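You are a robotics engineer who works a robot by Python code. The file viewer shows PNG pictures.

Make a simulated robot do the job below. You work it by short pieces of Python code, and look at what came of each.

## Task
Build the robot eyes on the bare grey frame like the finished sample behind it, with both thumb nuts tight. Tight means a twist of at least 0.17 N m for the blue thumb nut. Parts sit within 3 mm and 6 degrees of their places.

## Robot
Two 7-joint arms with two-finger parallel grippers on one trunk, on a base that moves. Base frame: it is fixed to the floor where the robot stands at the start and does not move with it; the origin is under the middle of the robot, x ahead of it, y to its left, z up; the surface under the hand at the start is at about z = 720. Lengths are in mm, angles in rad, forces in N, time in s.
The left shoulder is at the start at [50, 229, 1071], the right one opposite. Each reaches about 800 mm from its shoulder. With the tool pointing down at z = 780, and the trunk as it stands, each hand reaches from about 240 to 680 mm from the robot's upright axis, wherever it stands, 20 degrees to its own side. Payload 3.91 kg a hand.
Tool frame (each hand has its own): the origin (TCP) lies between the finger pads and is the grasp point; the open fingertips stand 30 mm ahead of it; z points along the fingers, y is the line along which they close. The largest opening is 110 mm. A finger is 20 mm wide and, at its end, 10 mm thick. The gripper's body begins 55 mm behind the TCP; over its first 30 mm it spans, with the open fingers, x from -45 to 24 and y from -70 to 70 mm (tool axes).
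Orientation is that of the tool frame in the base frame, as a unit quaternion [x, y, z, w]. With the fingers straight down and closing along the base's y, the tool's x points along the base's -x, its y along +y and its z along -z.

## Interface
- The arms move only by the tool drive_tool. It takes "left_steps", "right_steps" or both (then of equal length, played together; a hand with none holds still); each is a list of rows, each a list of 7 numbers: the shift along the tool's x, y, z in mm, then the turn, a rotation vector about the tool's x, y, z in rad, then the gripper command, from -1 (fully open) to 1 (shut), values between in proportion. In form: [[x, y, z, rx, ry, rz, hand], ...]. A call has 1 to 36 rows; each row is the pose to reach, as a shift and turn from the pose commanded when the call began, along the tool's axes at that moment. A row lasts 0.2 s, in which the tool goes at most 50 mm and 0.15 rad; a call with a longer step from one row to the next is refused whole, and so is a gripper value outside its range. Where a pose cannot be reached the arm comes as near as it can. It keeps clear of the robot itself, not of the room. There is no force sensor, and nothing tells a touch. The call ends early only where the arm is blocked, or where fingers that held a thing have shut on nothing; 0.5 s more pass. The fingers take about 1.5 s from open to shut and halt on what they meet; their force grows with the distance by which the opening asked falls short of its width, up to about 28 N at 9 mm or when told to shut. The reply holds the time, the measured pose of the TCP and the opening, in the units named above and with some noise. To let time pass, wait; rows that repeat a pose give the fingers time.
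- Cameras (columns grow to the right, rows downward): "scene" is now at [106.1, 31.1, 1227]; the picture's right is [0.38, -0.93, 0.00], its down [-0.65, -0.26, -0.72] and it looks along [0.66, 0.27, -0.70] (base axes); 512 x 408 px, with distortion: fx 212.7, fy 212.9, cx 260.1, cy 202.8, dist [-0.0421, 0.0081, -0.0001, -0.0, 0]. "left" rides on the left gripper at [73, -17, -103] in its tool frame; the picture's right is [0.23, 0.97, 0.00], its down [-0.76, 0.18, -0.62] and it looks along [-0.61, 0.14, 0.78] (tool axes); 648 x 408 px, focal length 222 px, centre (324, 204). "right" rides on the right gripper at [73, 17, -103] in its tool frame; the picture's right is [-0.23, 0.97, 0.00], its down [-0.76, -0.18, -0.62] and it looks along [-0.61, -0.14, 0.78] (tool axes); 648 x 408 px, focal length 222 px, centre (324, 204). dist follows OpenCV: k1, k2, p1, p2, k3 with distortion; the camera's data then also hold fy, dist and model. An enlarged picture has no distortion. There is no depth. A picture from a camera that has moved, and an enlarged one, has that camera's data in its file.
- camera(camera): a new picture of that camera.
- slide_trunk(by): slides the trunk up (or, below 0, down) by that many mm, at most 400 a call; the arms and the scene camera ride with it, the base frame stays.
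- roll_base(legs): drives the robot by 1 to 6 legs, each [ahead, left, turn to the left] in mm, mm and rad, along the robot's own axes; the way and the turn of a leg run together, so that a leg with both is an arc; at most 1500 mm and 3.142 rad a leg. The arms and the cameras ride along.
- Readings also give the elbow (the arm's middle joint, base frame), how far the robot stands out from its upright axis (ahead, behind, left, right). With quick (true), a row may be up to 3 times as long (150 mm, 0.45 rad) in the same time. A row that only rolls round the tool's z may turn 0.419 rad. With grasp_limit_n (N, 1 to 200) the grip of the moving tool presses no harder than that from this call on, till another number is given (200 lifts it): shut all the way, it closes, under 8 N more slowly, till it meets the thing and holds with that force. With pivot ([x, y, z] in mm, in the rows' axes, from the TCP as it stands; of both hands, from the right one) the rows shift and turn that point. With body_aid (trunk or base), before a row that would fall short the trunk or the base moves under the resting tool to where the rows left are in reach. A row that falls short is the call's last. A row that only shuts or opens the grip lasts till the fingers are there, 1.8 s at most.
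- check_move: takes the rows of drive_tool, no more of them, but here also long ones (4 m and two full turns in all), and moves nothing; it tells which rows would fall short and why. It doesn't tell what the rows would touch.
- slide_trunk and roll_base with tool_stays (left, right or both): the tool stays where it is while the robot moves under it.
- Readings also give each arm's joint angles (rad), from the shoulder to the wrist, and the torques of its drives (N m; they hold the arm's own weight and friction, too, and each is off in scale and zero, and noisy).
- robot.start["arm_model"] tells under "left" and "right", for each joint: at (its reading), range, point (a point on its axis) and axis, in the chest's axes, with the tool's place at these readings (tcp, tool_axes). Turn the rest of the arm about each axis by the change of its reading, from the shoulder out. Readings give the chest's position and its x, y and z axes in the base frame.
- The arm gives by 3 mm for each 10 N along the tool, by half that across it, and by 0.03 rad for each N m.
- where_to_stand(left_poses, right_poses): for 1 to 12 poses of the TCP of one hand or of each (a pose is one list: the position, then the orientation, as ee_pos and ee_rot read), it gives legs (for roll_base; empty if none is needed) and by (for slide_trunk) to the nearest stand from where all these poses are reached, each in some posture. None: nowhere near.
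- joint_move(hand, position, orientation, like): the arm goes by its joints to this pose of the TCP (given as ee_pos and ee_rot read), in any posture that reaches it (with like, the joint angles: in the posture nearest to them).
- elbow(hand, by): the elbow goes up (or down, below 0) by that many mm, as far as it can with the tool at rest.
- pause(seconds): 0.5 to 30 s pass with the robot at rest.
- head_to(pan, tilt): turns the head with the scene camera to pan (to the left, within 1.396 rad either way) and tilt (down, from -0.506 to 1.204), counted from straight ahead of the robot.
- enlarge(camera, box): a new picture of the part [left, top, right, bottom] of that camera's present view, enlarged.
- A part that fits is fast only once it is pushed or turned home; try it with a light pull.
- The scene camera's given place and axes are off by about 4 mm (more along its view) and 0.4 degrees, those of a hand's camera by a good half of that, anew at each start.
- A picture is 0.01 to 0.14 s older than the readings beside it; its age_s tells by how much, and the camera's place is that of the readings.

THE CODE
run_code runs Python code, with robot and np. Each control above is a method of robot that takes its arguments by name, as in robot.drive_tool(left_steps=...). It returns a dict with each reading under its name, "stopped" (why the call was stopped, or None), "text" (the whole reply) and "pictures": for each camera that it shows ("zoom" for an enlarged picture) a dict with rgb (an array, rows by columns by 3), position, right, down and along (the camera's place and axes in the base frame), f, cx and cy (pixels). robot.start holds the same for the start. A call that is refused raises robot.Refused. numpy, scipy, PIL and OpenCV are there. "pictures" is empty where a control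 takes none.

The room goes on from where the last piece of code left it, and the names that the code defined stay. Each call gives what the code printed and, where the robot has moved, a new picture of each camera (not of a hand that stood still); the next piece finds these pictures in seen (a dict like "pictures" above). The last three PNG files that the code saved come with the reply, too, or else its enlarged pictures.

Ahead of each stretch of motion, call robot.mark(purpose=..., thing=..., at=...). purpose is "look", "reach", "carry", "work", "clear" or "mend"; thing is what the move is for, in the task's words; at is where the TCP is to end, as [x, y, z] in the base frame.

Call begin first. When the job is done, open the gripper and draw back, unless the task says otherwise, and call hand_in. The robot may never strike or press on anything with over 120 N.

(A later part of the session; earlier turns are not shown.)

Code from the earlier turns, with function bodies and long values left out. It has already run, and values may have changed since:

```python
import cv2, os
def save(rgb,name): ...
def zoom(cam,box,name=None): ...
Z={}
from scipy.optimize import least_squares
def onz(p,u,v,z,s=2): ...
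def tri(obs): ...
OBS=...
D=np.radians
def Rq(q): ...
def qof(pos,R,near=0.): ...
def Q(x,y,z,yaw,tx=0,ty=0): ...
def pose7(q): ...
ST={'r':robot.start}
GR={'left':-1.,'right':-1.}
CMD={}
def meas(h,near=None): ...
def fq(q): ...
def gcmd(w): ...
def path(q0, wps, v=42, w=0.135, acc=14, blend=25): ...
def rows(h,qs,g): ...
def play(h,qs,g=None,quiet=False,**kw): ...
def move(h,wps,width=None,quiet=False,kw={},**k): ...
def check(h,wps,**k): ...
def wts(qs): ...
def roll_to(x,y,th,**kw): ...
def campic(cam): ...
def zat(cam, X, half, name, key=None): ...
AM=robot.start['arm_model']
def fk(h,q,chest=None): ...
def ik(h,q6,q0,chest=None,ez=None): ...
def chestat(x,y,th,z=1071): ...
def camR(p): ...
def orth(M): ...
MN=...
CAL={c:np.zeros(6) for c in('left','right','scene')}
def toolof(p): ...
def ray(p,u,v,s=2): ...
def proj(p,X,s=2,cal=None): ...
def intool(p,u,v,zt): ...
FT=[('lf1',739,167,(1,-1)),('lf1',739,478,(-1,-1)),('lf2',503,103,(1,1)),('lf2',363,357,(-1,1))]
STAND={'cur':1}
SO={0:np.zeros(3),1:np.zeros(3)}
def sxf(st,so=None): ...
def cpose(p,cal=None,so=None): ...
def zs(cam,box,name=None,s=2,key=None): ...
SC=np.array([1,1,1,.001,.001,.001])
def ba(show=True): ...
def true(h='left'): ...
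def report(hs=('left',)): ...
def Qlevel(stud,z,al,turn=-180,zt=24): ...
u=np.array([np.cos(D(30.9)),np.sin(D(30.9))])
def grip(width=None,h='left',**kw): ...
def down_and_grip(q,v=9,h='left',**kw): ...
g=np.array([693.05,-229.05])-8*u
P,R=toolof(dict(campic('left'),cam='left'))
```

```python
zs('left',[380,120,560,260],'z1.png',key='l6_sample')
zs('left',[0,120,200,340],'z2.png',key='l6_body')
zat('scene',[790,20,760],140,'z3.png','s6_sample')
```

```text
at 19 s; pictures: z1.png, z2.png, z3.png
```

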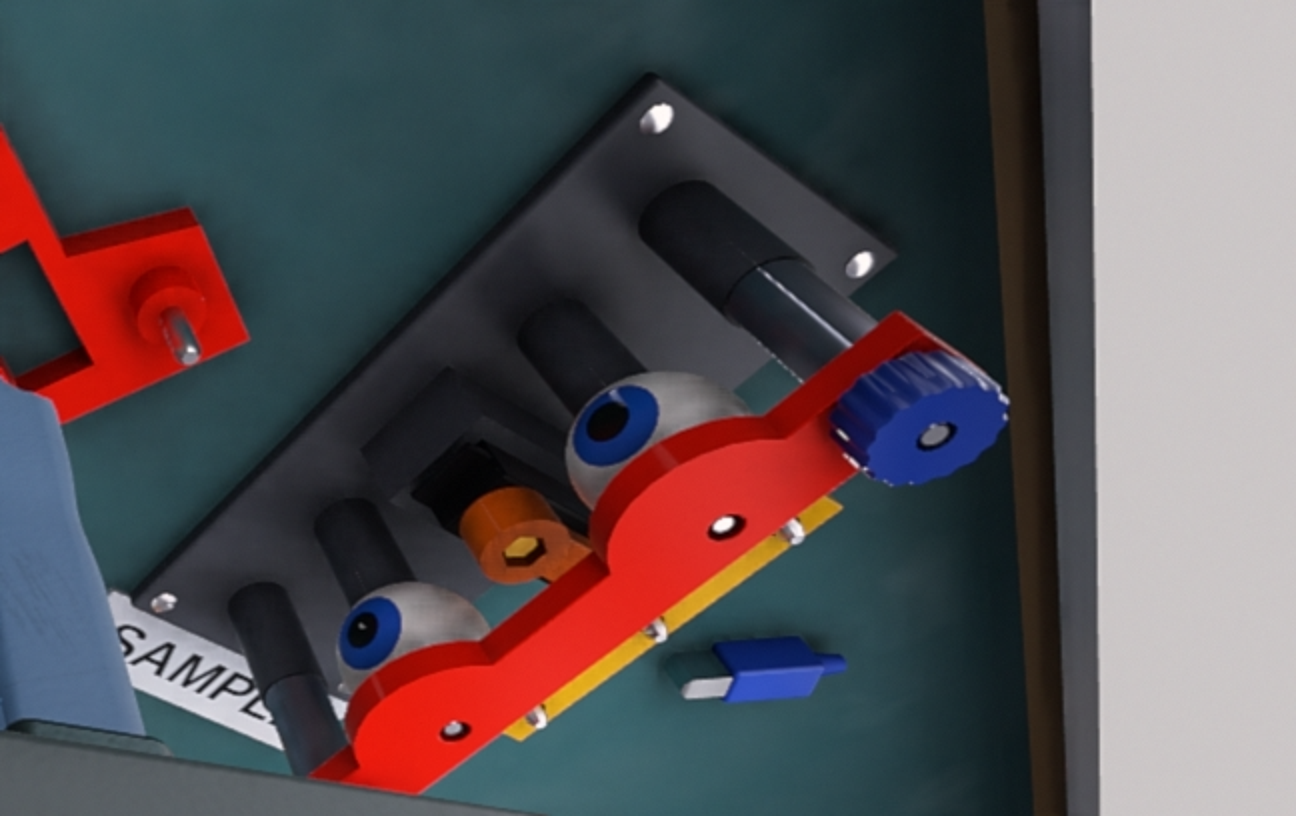

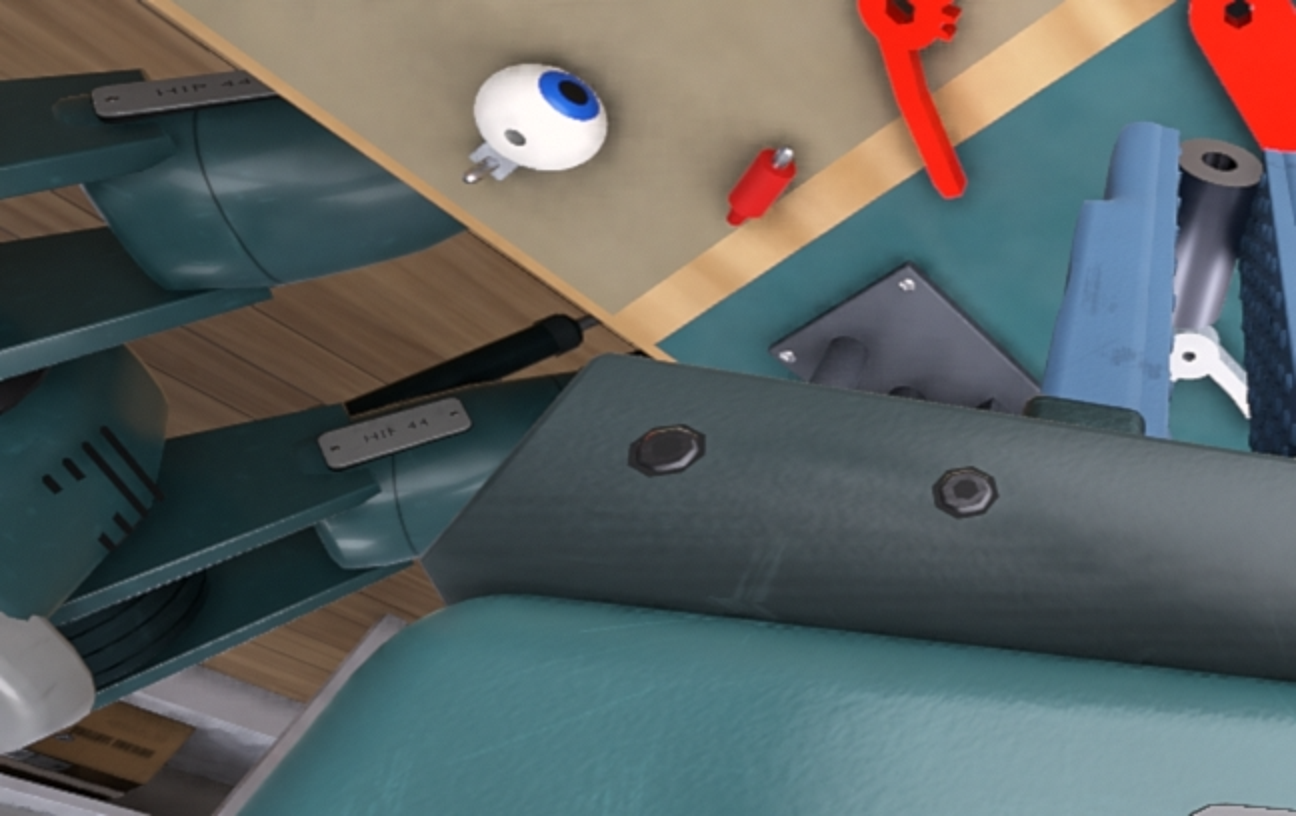

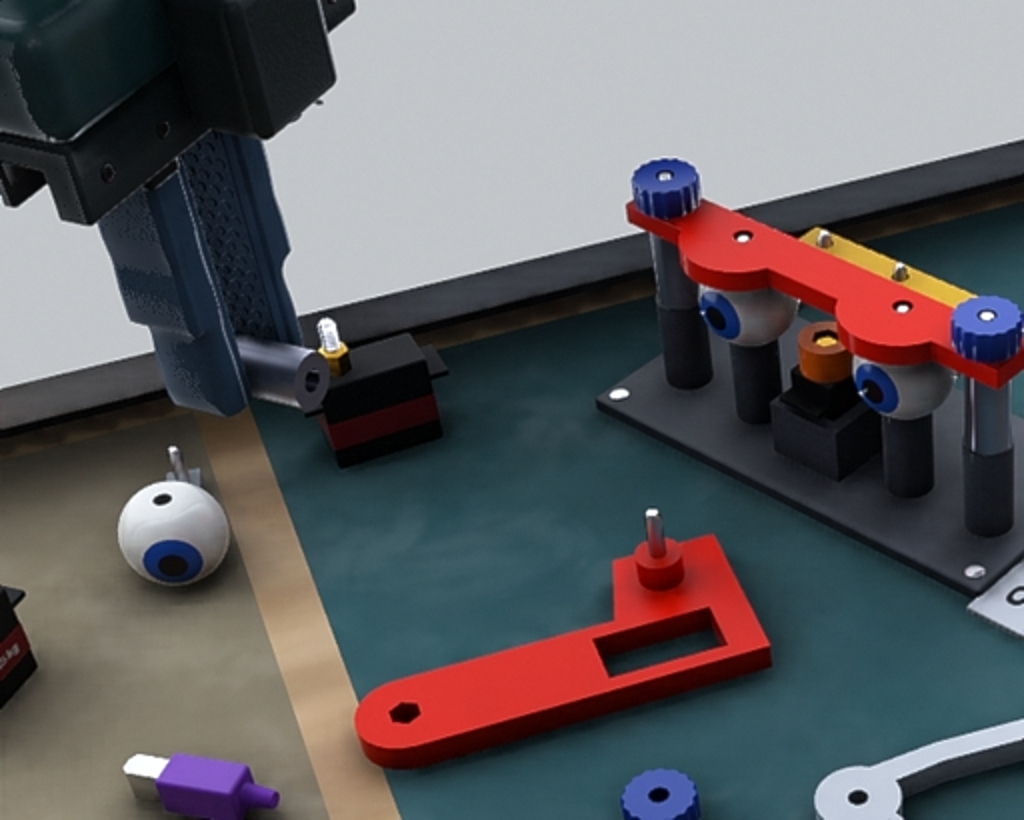

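```python
def add(k,**pts):
    for n,uv in pts.items(): OBS.setdefault(n,[]).append((k,*uv))
add('s6_frame',studL=(187,417),pinL=(363,392),pinR=(685,274),studR=(840,180),scrNL=(206,782),scrFL=(93,514),scrFR=(759,267),scrNR=(915,494),pkNL=(504,540),pkNR=(592,506),pkFL=(428,402),pkFR=(513,371),pkoNL=(491,568),pkoNR=(622,515),nutR=(105.5,134),wgear=(348,137))
add('r6_frame',studL=(906,99),pinL=(768,262),pinR=(580,528),studR=(507,652),scrFL=(922,170),scrFR=(544,675),scrNR=(378,570),pkNL=(615,322),pkNR=(567,389),pkFL=(712,398),pkFR=(664,460),nutR=(1048,495),wgear=(860,603),redpin=(1186,752))
add('s_c',wgear=(651,59)); add('r_c',wgear=(60,268),redpin=(207,670)); add('l6_body',wgear=(1189,356))
add('l6_a',browH1=(306,112),nutL=(200,290),eye1=(557,545),eye1pin=(504,592),scrFL=(1010,716),scrNL=(872,799))
add('r_b',nutL=(558,130),eye1=(243,301),eye1pin=(250,137))
add('s6',nutL=(94,588),eye1=(277,441),eye1pin=(297,528),browH1=(77,477))
add('l6_sample',S_scr3=(657,118),S_scr4=(860,264),S_scr1=(163,602),S_nutF=(935,435),S_pinF=(724,525),S_pinN=(454,728),S_hex=(522,549),redpin=(188,355))
add('s6_sample',S_scr3=(619,394),S_scr1=(975,572),S_nutF=(665,176),S_nutN=(987,316),S_pinF=(743,238),S_pinN=(902,309),S_hex=(825,341),redpin=(653,513),eye2=(163,499),eye2pin=(173,449),nutR=(659,795),wgear=(858,797))
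PT=ba()
p=Z['s6_sample']; o,d=ray(p,313,380); o=R.T@(o-P); d=R.T@d; print('free end in tool',o+d*(-24.3-o[0])/d[0])
```

```text
left [-2.7  -1.13 -1.59 -2.88  7.89 -0.86] +- [0.11 0.32 0.5  0.44 0.51 0.81]
right [ 1.8  -0.34  2.    0.35  1.67  0.6 ] +- [0.5  0.72 0.59 1.12 0.98 0.93]
scene [-2.03  0.66 -1.56  0.27 -2.95 -2.71] +- [0.65 0.72 0.67 0.93 0.88 0.74]
ft [ 9.61 55.69 29.89] stands [-0.11 -3.07  0.24  1.68  3.9  -2.39] rms 0.618449489707995
studL [467.96  76.09 813.04] [0.3  0.45 0.15 0.19 0.54]
pinL [466.12  40.4  800.93] [0.1  0.32 0.13 0.32 0.59]
pinR [462.   -30.8  801.37] [0.34 0.4  0.15 0.39 0.61]
studR [459.86 -66.19 813.45] [0.39 0.5  0.6  0.76]
scrNL [444.45  90.22 726.74] [0.19 0.19 0.16 0.2  0.14]
scrNR [435.28 -78.13 726.58] [0.1  0.27 0.1  0.33 0.69 0.87]
scrFL [517.84  86.31 726.76] [0.1  0.1  0.19 0.11 0.27]
scrFR [508.76 -82.08 726.56] [0.07 0.21 0.33 0.72 0.76]
pkNL [454.92  15.55 748.36] [0.39 0.23 0.17 0.14 0.36]
pkNR [453.79  -4.75 748.14] [0.32 0.39 0.27 0.46 0.65]
pkFL [494.77  13.31 748.4 ] [0.31 0.25 0.05 0.46 0.56]
pkFR [493.61  -6.9  748.36] [0.27 0.5  0.32 0.59 1.11]
pkoNL [450.07  20.91 747.85] [0.34 0.32 0.26 0.29]
pkoNR [448.41  -9.57 748.16] [0.28 0.09 0.08 0.39]
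plNL [438.17  96.76 728.69] [1.45 0.5  1.28]
browH1 [520.55 307.52 728.  ] [0.31 0.29 0.33 0.2  0.46]
browH2 [523.12 343.55 727.74] [0.23 0.24 0.11]
browH3 [527.67 415.32 727.67] [0.2  0.21 0.1 ]
browH4 [530.12 451.28 727.39] [0.16 0.29 0.14]
linkH1 [617.86 427.84 728.64] [0.08 0.05 0.13]
linkH2 [652.12 438.75 728.64] [0.22 0.08 0.23]
linkH3 [686.48 450.06 728.53] [0.32 0.1  0.22]
hornHex [601.92 346.16 731.85] [0.18 0.15 0.19]
hornPin [573.38 376.73 739.11] [0.09 0.47 0.54]
servoHex [686.71 534.37 764.17] [0.24 0.09 0.24]
spL [675.96 661.02 751.14] [0.23 0.27 0.17]
spR [ 733.29 -210.73  751.06] [0.24 0.37 0.27 0.71 0.2  0.19]
nutR [620.63  42.04 731.18] [0.18 0.29 0.86 0.54 0.37 0.34]
S_nutN [ 693.42 -110.89  812.85] [0.1  0.36 0.3  0.38 0.27 0.39]
S_nutF [823.64 -50.4  812.94] [0.24 0.41 0.26 0.11 0.17 0.33]
S_pinN [726.31 -95.93 801.2 ] [0.26 0.34 0.43 0.42 0.41 0.17 0.2  0.26]
S_pinF [790.99 -65.53 801.47] [0.19 0.16 0.22 0.33 0.11 0.17]
S_hex [758.29 -80.1  773.84] [0.14 0.33 0.15 0.11]
S_scr1 [671.43 -93.63 726.83] [0.02 0.27 0.41 0.18 0.1  0.32]
S_scr2 [ 702.76 -160.57  726.14] [0.08 0.38 0.66 0.38 0.33 0.44 0.2 ]
S_lpN [ 743.93 -133.73  781.47] [0.28 0.19 0.35 0.46 0.41 0.11]
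S_scr3 [825.06 -22.56 726.75] [0.19 0.09 0.26 0.38]
S_lpM [ 776.45 -118.48  781.64] [0.38 0.18 0.14 0.37 0.23]
S_lpF [ 809.05 -103.45  781.93] [0.26 0.4  0.11 0.31 0.34]
eye2 [810.8  144.83 751.24] [0.53 0.19 0.55]
eye2pin [850.91 134.53 741.4 ] [0.37 0.11 0.42]
S_scr4 [855.95 -89.52 726.62] [0.33 0.25 0.1 ]
spEnd [ 694.18 -226.97  726.55] [0.18 0.18]
lab1 [ 675.87 -187.43  721.63] [0.38 0.24 0.94 0.7  0.28 0.33]
lab2 [633.59 -97.09 722.59] [0.08 0.08]
wgear [591.34 -11.51 730.7 ] [0.51 0.93 0.17 0.04 0.3  0.39]
redpin [716.57   3.12 757.46] [0.45 0.35 0.52 0.57]
nutL [456.53 305.92 731.4 ] [0.06 0.36 0.31]
eye1 [477.96 212.42 750.14] [0.19 0.13 0.26]
eye1pin [436.54 215.57 738.47] [0.28 0.32 0.1 ]
free end in tool [-24.3    0.21  24.2 ]
at 19 s; pictures: none, as the robot has not moved
```

```python
def Qt(x,y,z,yaw,tau,az=None):
    a=D(yaw if az is None else az); return Q(x,y,z,yaw,tau*np.sin(a),-tau*np.cos(a))
def simcam(h,q):
    t,M=MN[h]; R=Rq(q); C=R@M
    return dict(position=q[:3]+R@t,right=C[:,0],down=C[:,1],along=C[:,2],f=221.8,cx=324,cy=204,cam=h)
qR=Qt(290,-235,865,48,66)
c=simcam('right',qR); print(c['position'],[proj(c,PT[n],1) for n in('studL','studR','scrNL','scrFR')])
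Rr=Rq(qR); print('tips',qR[:3]+Rr@[0,70,30],qR[:3]+Rr@[0,-70,30],'wrist',qR[:3]-190*Rr[:,2])
print(ik('right',qR,np.array(ST['r']['right_joint angles']),ez=1050))
for h in CMD: CMD[h]=true(h); print(fq(CMD[h]))
check('right',[Qt(300,-215,1000,10,25,48),qR])
sL=PT['studL']
qL=Qlevel(sL,855,-45,zt=24.5)
W=[Qt(520,100,905,-215,75,-45),Qlevel(sL,885,-45,zt=24.5),qL]
check('left',W,v=[40,25,12])
W=[Qt(520,110,890,-218,80,-45),Qlevel(sL,865,-45,zt=24.5),qL]
check('left',W,v=[40,25,12])
```

```text
[ 194.6  -315.4   839.68] [array([370.91, 123.64]), array([321.41, 130.77]), array([378.54,  71.68]), array([282.31,  81.69])]
tips [ 256.32 -167.79  852.8 ] [ 360.36 -261.47  852.8 ] wrist [ 173.86 -363.99  942.28]
(array([ 1.82,  0.62, -2.46,  1.39, -2.86, -1.02, -2.11]), np.float64(0.18581852344791583))
[ 692.9   118.71  897.51 -139.      0.1     0.01]
[ 356.93  -71.57 1070.02  -50.49    0.13    0.04]
19 rows: right hand would fall short: row 10, 11, 12, 13, 14, 15, 16, 17, 18, 19 (row 10: joint 7 at its end (1 is at the shoulder); short by 16.0 mm and 0.105 rad; another posture of the arm reaches the last pose; with body_aid the robot looks for a place from which the rows are in reach)
23 rows: left hand would fall short: row 13, 14, 15, 16, 17, 18, 19, 20, 21, 22, 23 (row 13: joint 4 at its end (1 is at the shoulder); short by 8.0 mm and 0.07 rad; another posture of the arm reaches the last pose; with body_aid the robot looks for a place from which the rows are in reach)
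21 rows: left hand would fall short: row 13, 14, 15, 16, 17, 18, 19, 20, 21 (row 13: joint 4 at its end (1 is at the shoulder); short by 8.0 mm and 0.087 rad; another posture of the arm reaches the last pose; with body_aid the robot looks for a place from which the rows are in reach)
at 19 s; pictures: scene
```

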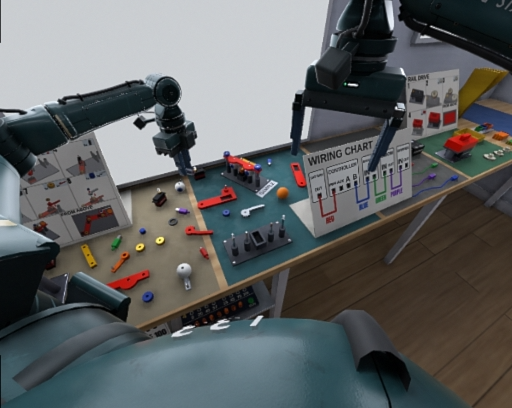

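```python
q0=np.array(ST['r']['right_joint angles']); rgR=np.array(AM['right']['range'])
FP=[PT['studL']+[0,15,45],PT['studR']+[0,-15,45],PT['scrNL'],PT['scrFR'],PT['scrNR']]
def cost(q):
    P,R,pts=fk('right',q); c=simcam('right',qof(P,R)); uv=np.array([proj(c,x,1) for x in FP])
    tips=np.array([P+R@[0,s*70,30] for s in(-1,1)])
    return np.r_[(c['position']-[215,-290,865])/[30,30,15],np.maximum(0,uv[:,1]-135)/3,np.maximum(0,15-uv[:,1])/3,np.maximum(0,abs(uv[:,0]-324)-250)/5,(q-q0)*1.5,np.maximum(0,tips[:,0]-345)/5,np.maximum(0,790-tips[:,2])/5]
s=least_squares(cost,q0,bounds=(rgR[:,0]+.2,rgR[:,1]-.15)); P,R,pts=fk('right',s.x); qR=qof(P,R); c=simcam('right',qR)
print(s.x,fq(qR),c['position'],[proj(c,x,1) for x in FP],'elbow',pts[3],'wrist',pts[5],'tips',[P+R@[0,k*70,30] for k in(-1,1)])
check('right',[qR])
for W in ([Qt(590,60,865,-222,86,-45),Qlevel(sL,855,-45,zt=24.5),Qlevel(sL,846,-45,zt=24.5)],[Qt(580,80,860,-222,86,-45),Qlevel(sL,848,-45,zt=24.5)]):
    check('left',W,v=[40,22,12][:len(W)],blend=40)
```

```text
[ 0.82  0.62 -1.1   1.03 -0.51  1.54 -1.93] [ 254.96 -214.72  793.51 -119.49   75.53  -47.63] [ 212.19 -307.97  868.9 ] [array([325.04,  29.32]), array([401.67,  14.62]), array([327.09, 113.66]), array([421.51, 119.13]), array([384.3 , 135.57])] elbow [ -80.77 -217.15  897.79] wrist [ 153.61 -375.43  795.84] tips [array([ 211.79, -152.09,  789.79]), array([ 330.12, -226.61,  796.49])]
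18 rows: every row is in reach
25 rows: every row is in reach
24 rows: every row is in reach
at 19 s; pictures: scene
```

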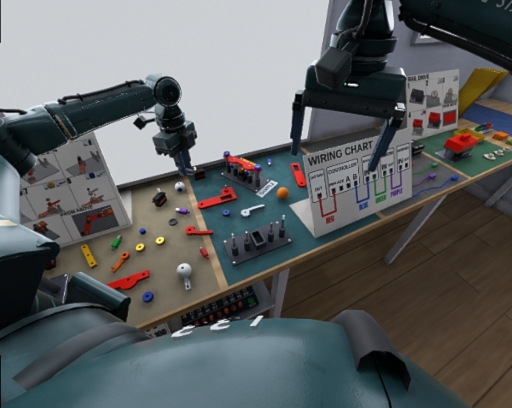

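```python
W=[Qt(590,60,872,-222,86,-45),Qlevel(sL,862,-45,zt=24.5),Qlevel(sL,848,-45,zt=24.5)]
ql=path(CMD['left'],W,v=[38,20,8],blend=40,acc=10); qr=path(CMD['right'],[qR],v=30,acc=10)
n=max(len(ql),len(qr)); print(len(ql),len(qr))
def stretch(q0,qs,n):
    a=np.vstack([q0,qs]); return np.stack([np.interp(np.linspace(0,len(qs),n+1)[1:],np.arange(len(a)),a[:,j]) for j in range(6)],1)
ql=stretch(CMD['left'],ql,n); qr=stretch(CMD['right'],qr,n)
HP=np.array([[x,y,z] for x in(-45,24) for y in(-62,62) for z in(-55,-120)]+[[-25,0,32],[10,0,32]])
print('lowest point of left hand',min((q[:3]+HP@Rq(q).T)[:,2].min() for q in ql))
args=dict(left_steps=rows('left',ql,1.),right_steps=rows('right',qr,-1.))
t=robot.check_move(**args)['text']; print(t)
if 'short' not in t:
    robot.mark(purpose='carry',thing='spacer',at=[float(x) for x in ql[-1][:2]]+[786])
    r=robot.drive_tool(**args); ST['r']=r; CMD['left']=ql[-1].copy(); CMD['right']=qr[-1].copy(); report(('left','right'))
    zat('left',sL+[0,0,10],45,'z1.png','l7');zat('right',sL+[0,0,5],55,'z2.png','r7');zat('scene',sL+[0,0,5],60,'z3.png','s7')
```

```text
28 24
lowest point of left hand 803.0
every row is in reach
t 25.1 stopped None chest [66.4, 225.9, 1070.4]
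left tool [ 450.89   92.46  848.37 -224.87  -63.78  -63.76] err [ 0.25 -0.95  0.37  0.13 -0.14 -0.12] read err [ 2.06 -0.01  1.8 ] w 13.9
  q [0.833, 1.002, -1.972, 2.433, -1.026, -1.761, -1.309] elbow [551.1, 390.9, 937.4] tau [5.72, 3.95, 3.05, 5.24, -0.93, -0.28, 0.1]
right tool [ 255.45 -216.56  794.7  -119.4    75.57  -47.58] err [ 0.49 -1.84  1.19  0.1   0.04  0.06] read err [ 1.34 -0.98  1.99] w 109.6
  q [0.85, 0.625, -1.161, 1.019, -0.471, 1.532, -1.953] elbow [-75.6, -218.8, 905.3] tau [12.22, 1.97, 2.52, 1.6, 0.84, 0.05, 0.13]
at 25 s; pictures: scene, right, left, z1.png, z2.png, z3.png
```

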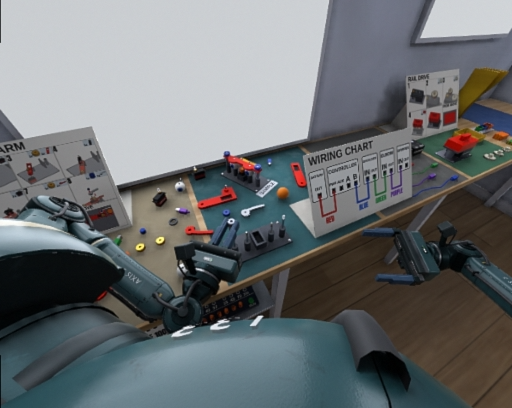

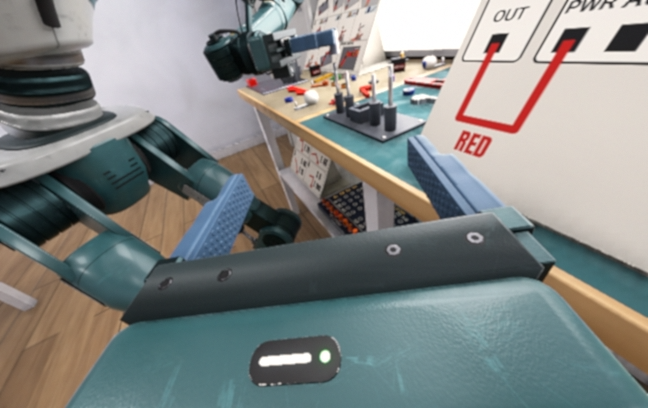

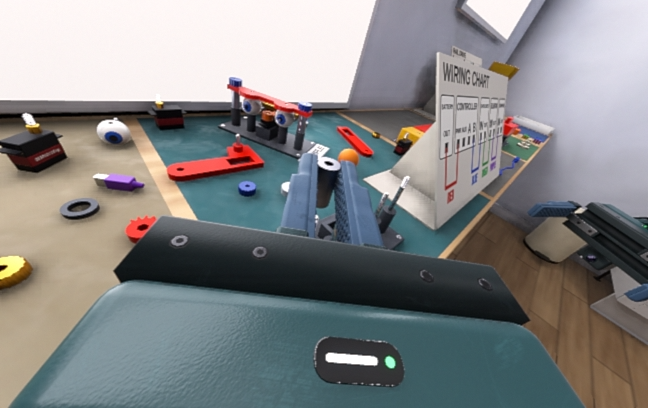

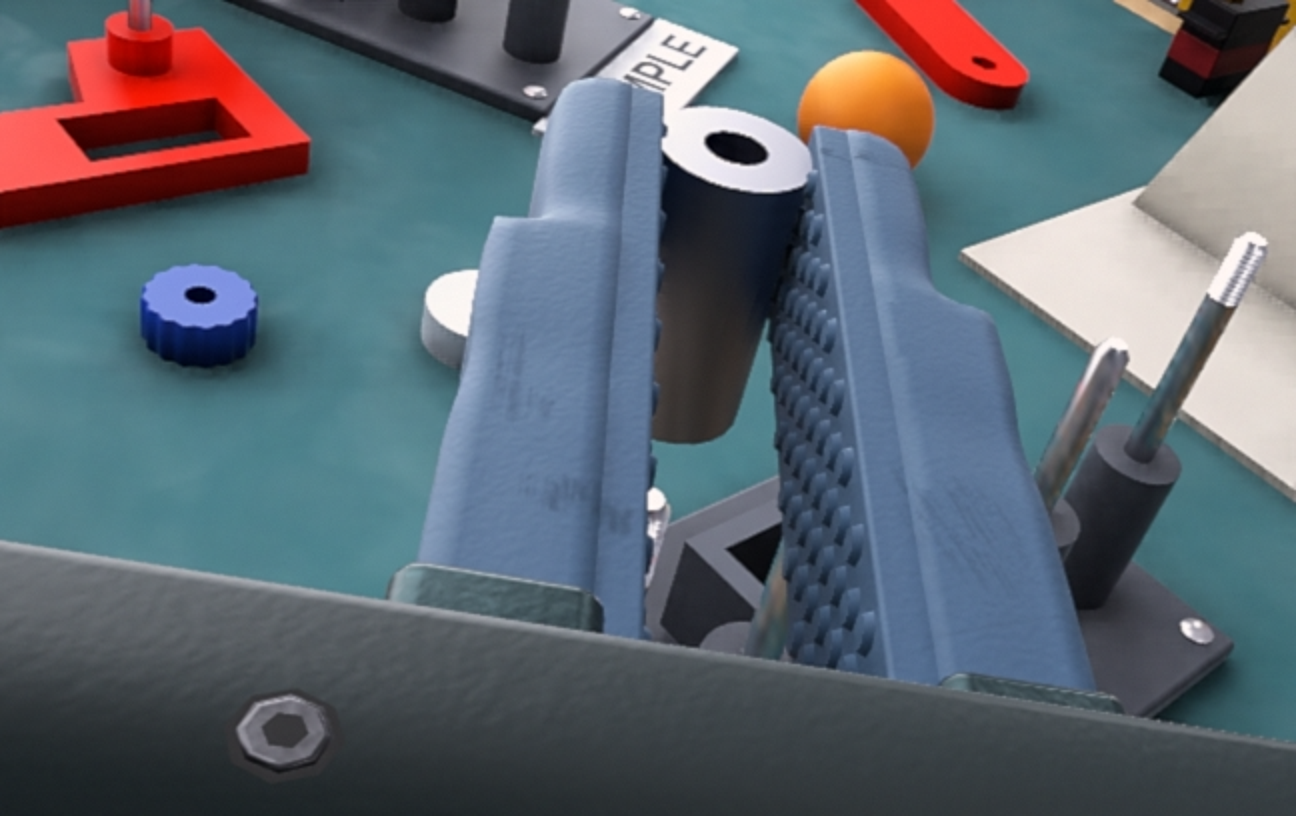

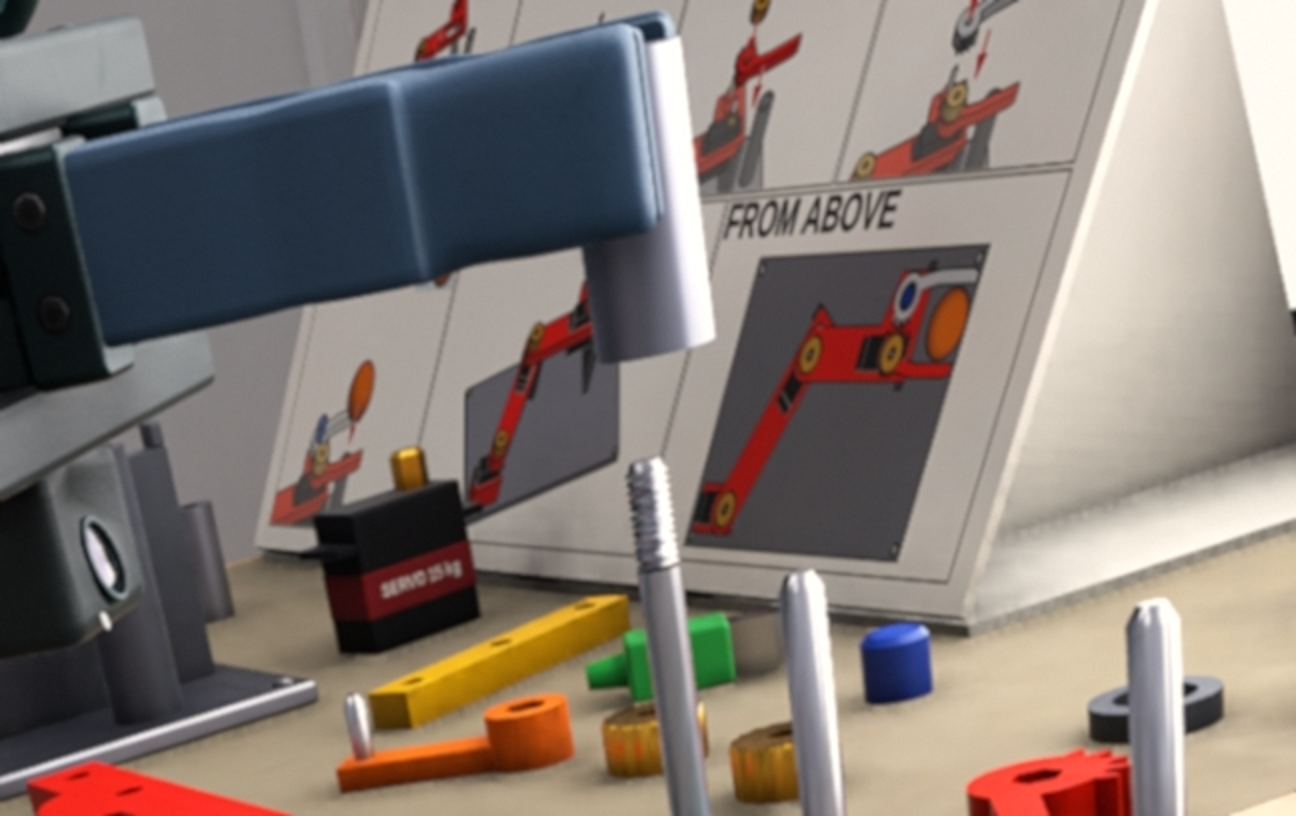

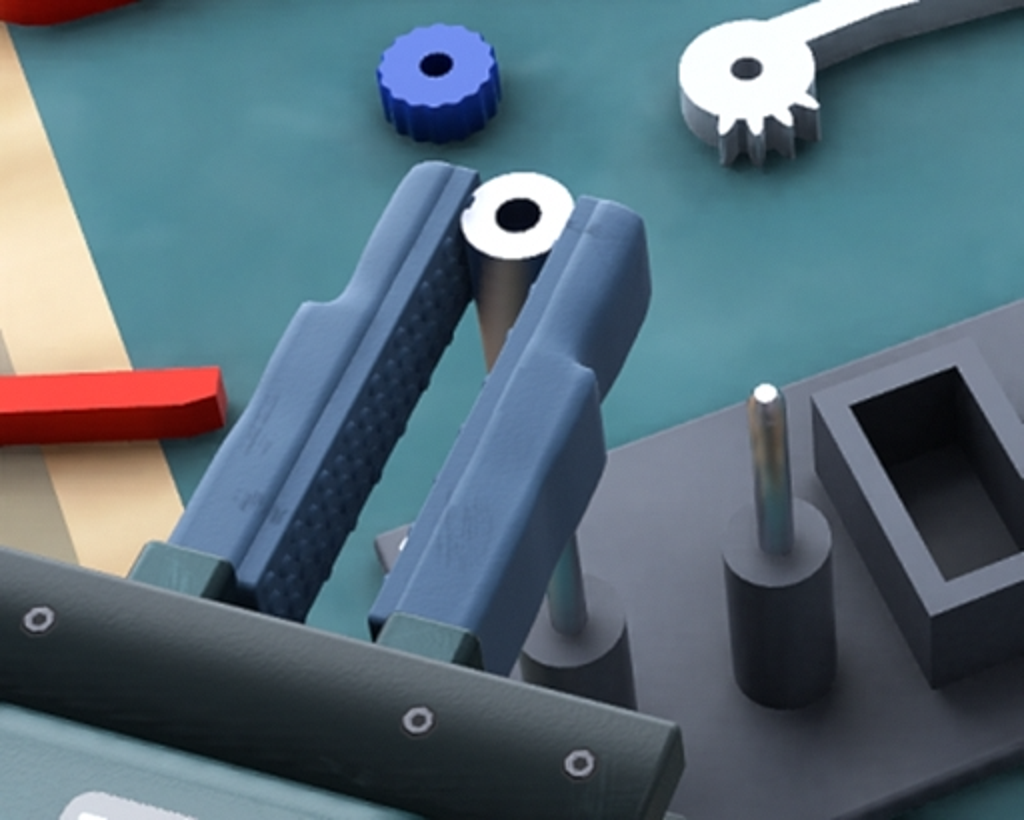

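```python
def offs(views,X):
    # horizontal offset part - target from ray azimuths; views: (key,(u,v) on part axis,(u,v) on target axis)
    A=[];b=[]
    for k,a,t in views:
        o,da=ray(Z[k],*a); _,dt=ray(Z[k],*t); dist=np.linalg.norm((X-o)[:2])
        aa=np.arctan2(da[1],da[0]); at=np.arctan2(dt[1],dt[0]); e=((aa-at+np.pi)%(2*np.pi)-np.pi)*dist
        A.append([-np.sin(at),np.cos(at)]); b.append(e); print(k,'az %.1f off(left+) %.2f'%(np.degrees(at),e),'z part %.2f z target %.2f'%(o[2]+da[2]/np.hypot(*da[:2])*dist,o[2]+dt[2]/np.hypot(*dt[:2])*dist))
    x=np.linalg.lstsq(np.array(A),np.array(b),rcond=None)[0]; print('offset',x,'res',np.array(A)@x-b); return x
o7=offs([('r7',(657,351),(646,460)),('s7',(518,215),(568,620)),('l7',(736,148),(654,501))],sL)
for k,n,uv in [('l7','studR',(1254,240)),('l7','pinR',(1117,345)),('l7','scrNR',(1196,630)),('l7','nutR',(200,295)),('l7','S_scr1',(535,92)),('l7','studL',(654,501)),('s7','pinL',(765,392)),('s7','nutR',(436,65)),('s7','wgear',(746,68)),('r7','studL',(646,460)),('r7','pinL',(801,572)),('r7','pinR',(1153,602))]:
    o,d=ray(Z[k],*uv); v=PT[n]-o; print(k,n,proj(Z[k],PT[n]),uv,'ray-minus-point',d*(v@d)-v)
zs('right',[190,0,350,110],'z1.png',key='r7b')
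zat('right',[470,2,775],70,'z2.png','r7_frame')
```

```text
r7 az 56.6 off(left+) -3.29 z part 823.21 z target 811.25
s7 az -16.2 off(left+) -1.32 z part 860.75 z target 763.02
l7 az -54.8 off(left+) 2.06 z part 857.08 z target 810.47
offset [ 3.16 -1.78] res [-0.33  0.5  -0.51]
l7 studR [1243.68  228.66] (1254, 240) ray-minus-point [-2.51 -0.25 -0.93]
l7 pinR [1106.42  331.7 ] (1117, 345) ray-minus-point [-2.58 -0.19 -1.09]
l7 scrNR [1179.55  619.66] (1196, 630) ray-minus-point [-3.81 -0.57 -0.01]
l7 nutR [189.66 283.76] (200, 295) ray-minus-point [-2.25 -1.12 -1.82]
l7 S_scr1 [523.62  83.92] (535, 92) ray-minus-point [-3.07 -2.07 -1.4 ]
l7 studL [641.56 479.89] (654, 501) ray-minus-point [-2.42 -0.16 -1.46]
s7 pinL [766.48 395.62] (765, 392) ray-minus-point [0.49 0.   0.35]
s7 nutR [436.    66.97] (436, 65) ray-minus-point [ 0.25 -0.13  0.27]
s7 wgear [746.36  70.7 ] (746, 68) ray-minus-point [ 0.37 -0.12  0.37]
r7 studL [635.97 446.39] (646, 460) ray-minus-point [ 0.8  -0.79 -1.77]
r7 pinL [792.46 559.56] (801, 572) ray-minus-point [ 0.6  -0.74 -1.54]
r7 pinR [1144.73  584.83] (1153, 602) ray-minus-point [ 0.4  -0.8  -1.76]
at 25 s; pictures: z1.png, z2.png
```

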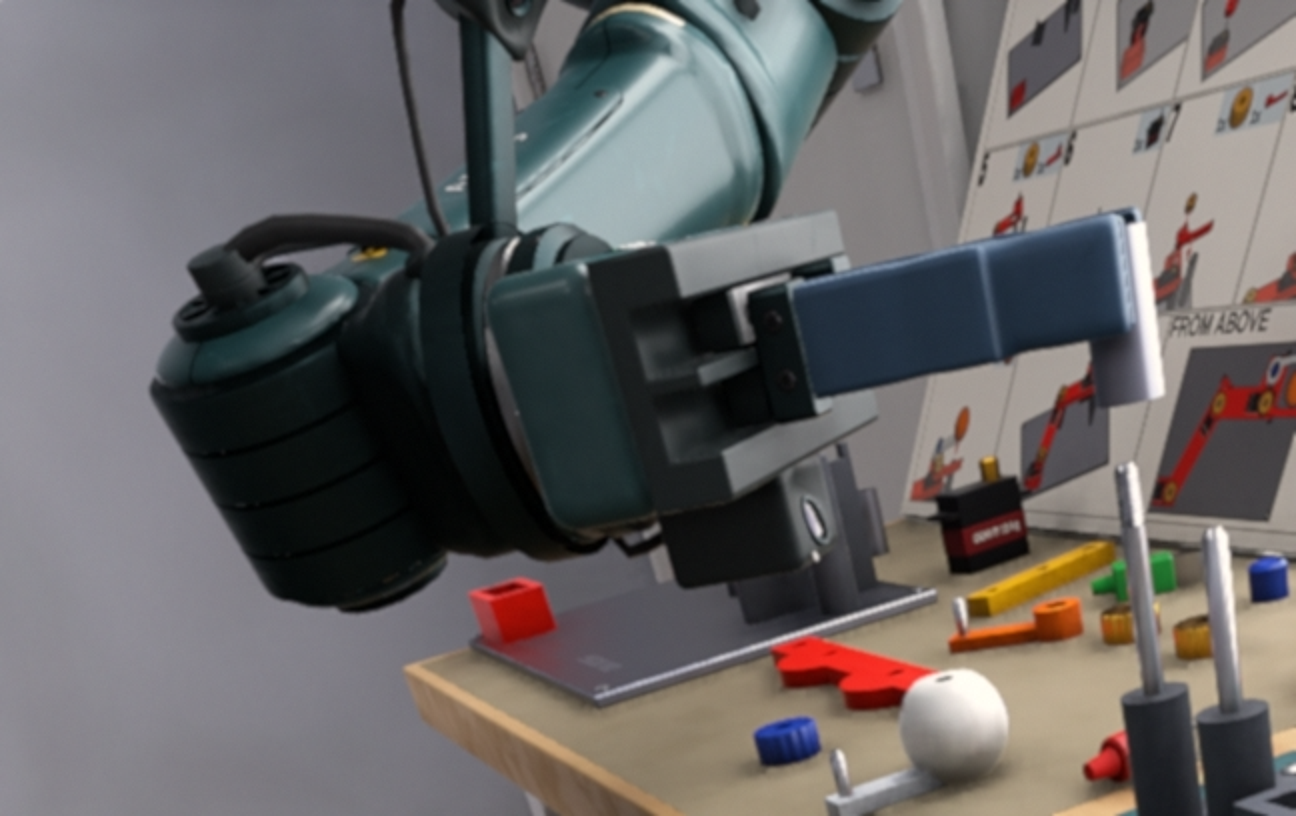

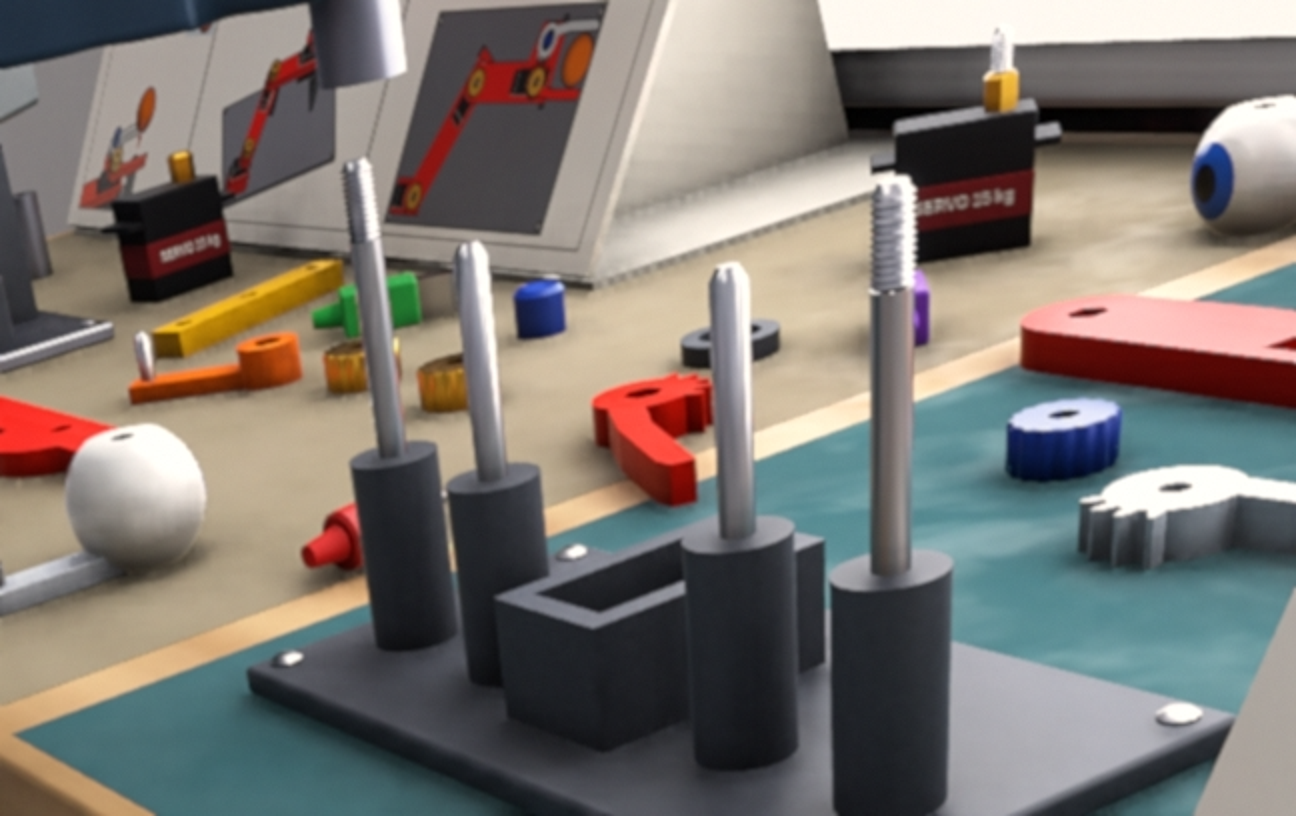

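```python
add('l7',studR=(1254,240),pinR=(1117,345),scrNR=(1196,630),nutR=(200,295),S_scr1=(535,92),S_scr2=(630,13),studL=(653,501),spTop=(736,148))
add('s7',pinL=(765,392),nutR=(436,65),wgear=(746,68),spTop=(518,215),pkFL=(849,406),pkFR=(956,366),pkNL=(946,581),pkoNL=(930,616))
add('r7',studL=(646,460),pinL=(801,572),pinR=(1153,602),hornHex=(528,706),hornPin=(355,695),servoHex=(407,450),linkH1=(408,691),linkH2=(502,642),linkH3=(589,600))
add('r7_frame',studR=(894,179),scrFR=(1179,714),scrNL=(288,658),scrFL=(571,552),nutR=(1064,414),wgear=(1176,487),eye1=(122,437),eye2=(1267,105),pkNR=(598,612),pkNL=(541,595),pkoNL=(495,597),pkoNR=(597,628))
add('r7b',nutL=(786,727),eye1pin=(835,751))
def gid(p): return (p['cam'],p['stand'],p['read']['t'] if 'read' in p else tuple(np.round(p['position'])))
for k in ('l1','l3'): Z[k]['read']=Z['l1_sample' if k=='l1' else 'l3_sp']['read']
DEV={}
def cpose(p,cal=None,so=None,dev=None):
    c=(cal or CAL)[p['cam']]
    if '_R' not in p: p['_R']=orth(camR(p))
    R=p['_R']; t,S=sxf(p.get('stand',STAND['cur']),so)
    o,R=t+S@(p['position']+R@c[:3]),S@R@cv2.Rodrigues(c[3:])[0]
    d=dev if dev is not None else (DEV.get(gid(p)) if 'stand' in p else None)
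    return (o,R) if d is None else (o+d[:3],cv2.Rodrigues(d[3:])[0]@R)
def toolcam(h):
    t,M=MN[h]; c=CAL[h]; return t+M@c[:3],M@cv2.Rodrigues(c[3:])[0]
def intool(p,u,v,val,ax=2):
    o,R=toolcam(p['cam']); d=R@[(u/2-p['cx'])/p['f'],(v/2-p['cy'])/p['f'],1]; return o+d*(val-o[ax])/d[ax]
def toolvis(p):
    o,R=cpose(p); t,M=toolcam(p['cam']); Rt=R@M.T; return o-Rt@t,Rt
def fr(X):
    c=(X['studL']+X['studR'])/2; ey=(X['studL']-X['studR'])*[1,1,0]; L=np.linalg.norm(ey); ey=ey/L; ex=np.array([ey[1],-ey[0],0]); return c,ex,ey,L
def framecon(X):
    c,ex,ey,L=fr(X); l=lambda n:np.array([(X[n]-c)@ex,(X[n]-c)@ey,X[n][2]]); m=np.array([1,-1,1])
    r=[(L-144)/0.15,(X['studL'][2]-X['studR'][2])/.05,l('pinL')[0]/.05,(l('pinL')[1]-L/4)/.05]
    for a in('pin','scrN','scrF','pkN','pkF','pkoN'): r+=list((l(a+'L')-m*l(a+'R'))/.05)
    r+=[(X['pkNL'][2]-X['pkFL'][2])/.05,(X['pkNL'][2]-X['pkoNL'][2])/.05]+[(X['scrNL'][2]-X[n][2])/.15 for n in('scrFL','S_scr1','S_scr2','S_scr3','S_scr4')]
    r+=[(np.linalg.norm(X['S_nutN']-X['S_nutF'])-144)/.2,(np.linalg.norm(X['browH1']-X['browH4'])-144)/.2,(X['nutL'][2]-X['nutR'][2])/.2]
    return r
def ba(show=True):
    names=[n for n in OBS if len(OBS[n])>1]; X0=np.array([tri(OBS[n])[0] for n in names]); cams=list(CAL); sts=[s for s in SO if s!=STAND['cur']]; n0=21+3*len(sts)
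    G={}
    for n in names:
        for k,u,v in OBS[n]: G.setdefault(gid(Z[k]),Z[k])
    gs=list(G); n1=n0+6*len(gs)
    O=[(i,gs.index(gid(Z[k])),(u/2-Z[k]['cx'])/Z[k]['f'],(v/2-Z[k]['cy'])/Z[k]['f'],Z[k]['f'],0.25 if 'scr' in n or 'lab' in n else 0.08) for i,n in enumerate(names) for k,u,v in OBS[n]]
    O=np.array(O); ip=O[:,0].astype(int); ig=O[:,1].astype(int)
    sgd=np.concatenate([[.7]*6 if g[0]=='scene' else [1.3]*3+[2]*3 for g in gs]); sgc=np.concatenate([[3,3,5,5,5,5] if c=='scene' else [1.7,1.7,2.5,3,3,3] for c in cams])
    def unpack(x):
        cal={c:x[6*i:6*i+6]*SC for i,c in enumerate(cams)}; so={s:x[21+3*i:24+3*i]*[1,1,.001] for i,s in enumerate(sts)}; so[STAND['cur']]=np.zeros(3); return cal,so,x[n0:n1].reshape(-1,6)*SC
    def f(x):
        cal,so,dv=unpack(x); ft=x[18:21]; X=x[n1:].reshape(-1,3)
        cp=[cpose(G[g],cal,so,d) for g,d in zip(gs,dv)]; o=np.array([c[0] for c in cp]); R=np.array([c[1] for c in cp])
        d=np.einsum('ni,nij->nj',X[ip]-o[ig],R[ig]); r=(d[:,:2]/d[:,2:]-O[:,2:4])/np.hypot(0.6/O[:,4],O[:,5]/d[:,2])[:,None]; r=r/(1+(r*r).sum(1,keepdims=True)/4)**.25
        t,M=MN['left']; c=cal['left']; t=t+M@c[:3]; M=M@cv2.Rodrigues(c[3:])[0]; rf=[]
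        for k,u,v,s in FT:
            p=Z[k]; d=(ft*[s[0],s[1],1]-t)@M; rf+=[(d[0]/d[2]-(u/2-p['cx'])/p['f'])/.001,(d[1]/d[2]-(v/2-p['cy'])/p['f'])/.001]
        return np.r_[x[:18]/sgc,x[21:n0]/8,x[n0:n1]/sgd,r.ravel(),framecon(dict(zip(names,X))),(ft-[9.7,55.4,30])/[0.7,0.4,0.5],rf]
    s=least_squares(f,np.r_[np.concatenate([CAL[c]/SC for c in cams]),[9.7,55.4,30],np.concatenate([SO[s]/[1,1,.001] for s in sts]),np.concatenate([DEV.get(g,np.zeros(6))/SC for g in gs]),X0.ravel()],max_nfev=15)
    cal,so,dv=unpack(s.x); CAL.update(cal); SO.update(so); DEV.update(dict(zip(gs,dv)))
    for i,c in enumerate(cams): print(c,s.x[6*i:6*i+6])
    print('ft',s.x[18:21],'stands',s.x[21:n0],'rms',np.sqrt(np.mean(s.fun**2)))
    PT=dict(zip(names,s.x[n1:].reshape(-1,3)))
    if show:
        for g in gs: print(g,DEV[g]/SC)
        for n in names: print(n,PT[n],tri(OBS[n])[1])
    return PT
PT=ba()
FC,EX,EY,_=fr(PT); FYAW=np.degrees(np.arctan2(EX[1],EX[0])); print('frame',FC,FYAW)
sL=PT['studL']
P,R=toolvis(Z['l7']); print('tool by sight',fq(qof(P,R,-4)),'x axis',R[:,0]*1000,'top in tool',R.T@(PT['spTop']-P))
print('top - stud',PT['spTop']-sL)
o7=offs([('r7',(657,351),proj(Z['r7'],sL)),('s7',(518,215),proj(Z['s7'],sL)),('l7',(736,148),proj(Z['l7'],sL))],sL)
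```

```text
left [-1.88 -0.99 -1.03 -1.88  2.04  2.35]
right [ 0.33  0.9  -0.47  1.31 -1.91  0.57]
scene [-2.05  0.87 -5.96 -1.91  0.18  0.85]
ft [ 9.63 55.53 29.94] stands [-0.41 -0.11  0.02 -0.16  0.33 -0.22] rms 0.5246164449101254
('scene', 0, (np.float64(106.0), np.float64(31.0), np.float64(1227.0))) [ 0.27  0.12 -0.1  -0.03  0.    0.06]
('right', 0, (np.float64(341.0), np.float64(53.0), np.float64(1174.0))) [-0.77 -0.67 -0.59  1.13  0.54 -1.23]
('left', 0, (np.float64(291.0), np.float64(425.0), np.float64(1184.0))) [-0.16  0.25 -0.01 -0.51  0.31  0.8 ]
('scene', 2, 19.2) [-0.2   0.17  0.04  0.04 -0.16  0.09]
('right', 2, 19.2) [ 0.39 -0.28  0.38 -0.2   0.43  0.43]
('left', 2, 25.1) [ 0.13  0.36  0.59 -0.22  0.18 -0.91]
('right', 2, 25.1) [ 0.24 -0.91 -0.63 -0.06 -0.04  1.03]
('scene', 2, 25.1) [-0.23  0.21  0.06  0.13  0.19 -0.09]
('left', 2, 19.2) [ 0.71 -0.48  0.72 -0.96  0.41 -0.24]
('left', 1, 12.9) [-0.3  -0.03 -0.46  0.11  0.32 -0.1 ]
('left', 1, 2.9) [ 0.66  0.75  0.15  1.14 -1.05  0.27]
('left', 1, 6.6) [-0.56 -0.18  0.52 -0.05  0.35  0.73]
('scene', 1, 2.9) [ 0.09 -0.11  0.05 -0.13 -0.01 -0.08]
('left', 1, 8.5) [-0.12 -0.13 -0.84 -0.04  0.12 -0.35]
studL [466.56  76.22 811.84] [0.06 0.24 0.12 0.04 0.15 0.44 0.05]
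pinL [464.47  40.3  799.86] [0.13 0.12 0.13 0.02 0.13 0.15 0.04]
pinR [460.28 -31.56 799.87] [0.09 0.1  0.3  0.1  0.19 0.16 0.03]
studR [458.18 -67.46 811.85] [0.21 0.17 0.23 0.36 0.18 0.17]
scrNL [442.58  90.58 725.47] [0.18 0.07 0.14 0.15 0.2  0.12]
scrNR [432.7  -78.94 725.47] [0.08 0.15 0.13 0.18 0.13 0.2  0.11]
scrFL [516.38  86.25 725.48] [0.12 0.06 0.3  0.64 0.12 0.32]
scrFR [506.5  -83.21 725.48] [0.08 0.17 0.13 0.07 0.13 0.04]
pkNL [453.    15.1  746.75] [0.11 0.31 0.42 0.26 0.56 0.17 0.46]
pkNR [451.8   -5.19 746.75] [0.33 0.22 0.29 0.32 0.09 0.42]
pkFL [493.16  12.81 746.77] [0.14 0.02 0.13 0.25 0.16 0.14]
pkFR [491.96  -7.59 746.77] [0.09 0.23 0.16 0.17 0.57 0.17]
pkoNL [448.08  20.7  746.73] [0.32 0.14 0.14 0.19 0.13 0.14]
pkoNR [446.3  -10.16 746.73] [0.12 0.2  0.06 0.08 0.19]
plNL [436.26  97.12 726.73] [1.33 0.32 1.37]
browH1 [520.04 308.85 726.77] [0.07 0.08 0.16 0.05 0.04]
browH2 [522.43 344.7  726.94] [0.09 0.01 0.09]
browH3 [527.11 416.52 727.14] [0.09 0.05 0.09]
browH4 [529.65 452.51 726.94] [0.06 0.06 0.  ]
linkH1 [617.66 428.8  727.51] [0.91 0.4  0.88 2.1 ]
linkH2 [651.82 439.3  727.99] [0.09 0.13 0.17 0.12]
linkH3 [686.1  450.11 728.45] [0.44 0.27 0.33 0.99]
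hornHex [601.72 346.9  730.77] [0.33 0.28 0.26 0.16]
hornPin [573.07 377.65 738.53] [0.03 0.71 0.48 0.24]
servoHex [686.51 534.51 764.07] [0.49 0.12 0.54 0.14]
spL [675.13 660.28 751.95] [0.16 0.   0.16]
spR [ 731.41 -213.33  750.51] [0.21 0.12 0.08 0.01 0.04 0.1 ]
nutR [619.45  41.34 729.94] [0.15 0.11 0.77 0.28 0.28 0.19 0.04 0.09 0.06]
S_nutN [ 692.38 -112.99  811.97] [0.1  0.16 0.08 0.04 0.19 0.05]
S_nutF [823.15 -52.7  812.14] [0.25 0.49 0.22 0.35 0.22 0.09]
S_pinN [725.16 -98.04 800.36] [0.22 0.16 0.42 0.13 0.3  0.12 0.12 0.37]
S_pinF [790.31 -67.76 800.61] [0.13 0.1  0.1  0.13 0.02 0.16]
S_hex [757.28 -82.07 772.99] [0.23 0.44 0.2  0.42]
S_scr1 [670.15 -95.6  725.49] [0.08 0.12 0.14 0.06 0.14 0.12 0.05]
S_scr2 [ 701.16 -162.89  725.44] [0.11 0.22 0.13 0.16 0.05 0.02 0.09 0.2 ]
S_lpN [ 742.86 -136.12  780.37] [0.36 0.03 0.05 0.21 0.14 0.04]
S_scr3 [824.67 -24.73 725.49] [0.21 0.03 0.04 0.16]
S_lpM [ 775.56 -120.99  780.28] [0.13 0.13 0.13 0.1  0.02]
S_lpF [ 808.49 -105.99  780.29] [0.04 0.06 0.11 0.05 0.02]
eye2 [811.64 143.42 749.15] [0.09 0.12 0.18 0.04]
eye2pin [851.8  132.9  739.32] [0.05 0.07 0.02]
S_scr4 [855.07 -92.14 725.45] [0.12 0.17 0.07]
spEnd [ 692.6  -228.79  726.69] [0. 0.]
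lab1 [ 673.95 -189.84  720.78] [0.31 0.05 0.47 0.45 0.3  0.23]
lab2 [631.81 -98.95 721.6 ] [0.2 0.2]
wgear [590.14 -12.59 729.02] [0.18 0.28 0.2  0.09 0.17 0.16 0.04 0.16]
redpin [715.92   1.74 756.62] [0.17 0.16 0.26 0.3 ]
nutL [455.53 307.83 729.91] [0.33 0.16 0.07 0.47]
eye1 [476.48 213.43 748.81] [0.05 0.09 0.36 0.39]
eye1pin [434.84 216.74 737.91] [0.64 0.08 0.25 0.61]
spTop [469.39  74.17 856.17] [0.16 0.16]
frame [462.37   4.38 811.85] -3.3365491793708113
tool by sight [ 450.93   92.75  848.97 -224.91  -63.84  -63.7 ] x axis [ -0.43   4.18 999.99] top in tool [ 7.11  0.07 26.22]
top - stud [ 2.84 -2.05 44.33]
r7 az 56.8 off(left+) -3.29 z part 823.82 z target 811.84
s7 az -16.5 off(left+) -1.23 z part 859.63 z target 811.84
l7 az -54.1 off(left+) 1.15 z part 857.95 z target 811.84
offset [ 2.72 -1.98] res [-0.07  0.1  -0.11]
at 25 s; pictures: none, as the robot has not moved
```

```python
def dq(x=0,y=0,z=0,yaw=0,h='left'): return CMD[h]+np.array([x,y,z,D(yaw),0,0])
robot.mark(purpose='carry',thing='spacer',at=[448,95,786])
move('left',[dq(-2.8,2.05,-9)],v=6,acc=5)
zat('left',sL+[0,0,10],40,'z1.png','l8');zat('right',sL+[0,0,5],36,'z2.png','r8');zat('scene',sL+[0,-10,10],45,'z3.png','s8')
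```

```text
t 26.1 stopped None chest [66.4, 226.0, 1070.4]
left tool [ 448.7    96.72  840.06 -224.81  -63.68  -63.6 ] err [ 0.87  1.26  1.06  0.19 -0.04  0.04] read err [0.76 0.34 1.  ] w 13.9
  q [0.81, 0.993, -1.984, 2.41, -1.052, -1.768, -1.292] elbow [549.2, 394.0, 939.3] tau [5.18, 4.88, 2.47, 4.52, -1.1, -0.29, 0.06]
at 26 s; pictures: scene, left, z1.png, z2.png, z3.png
```

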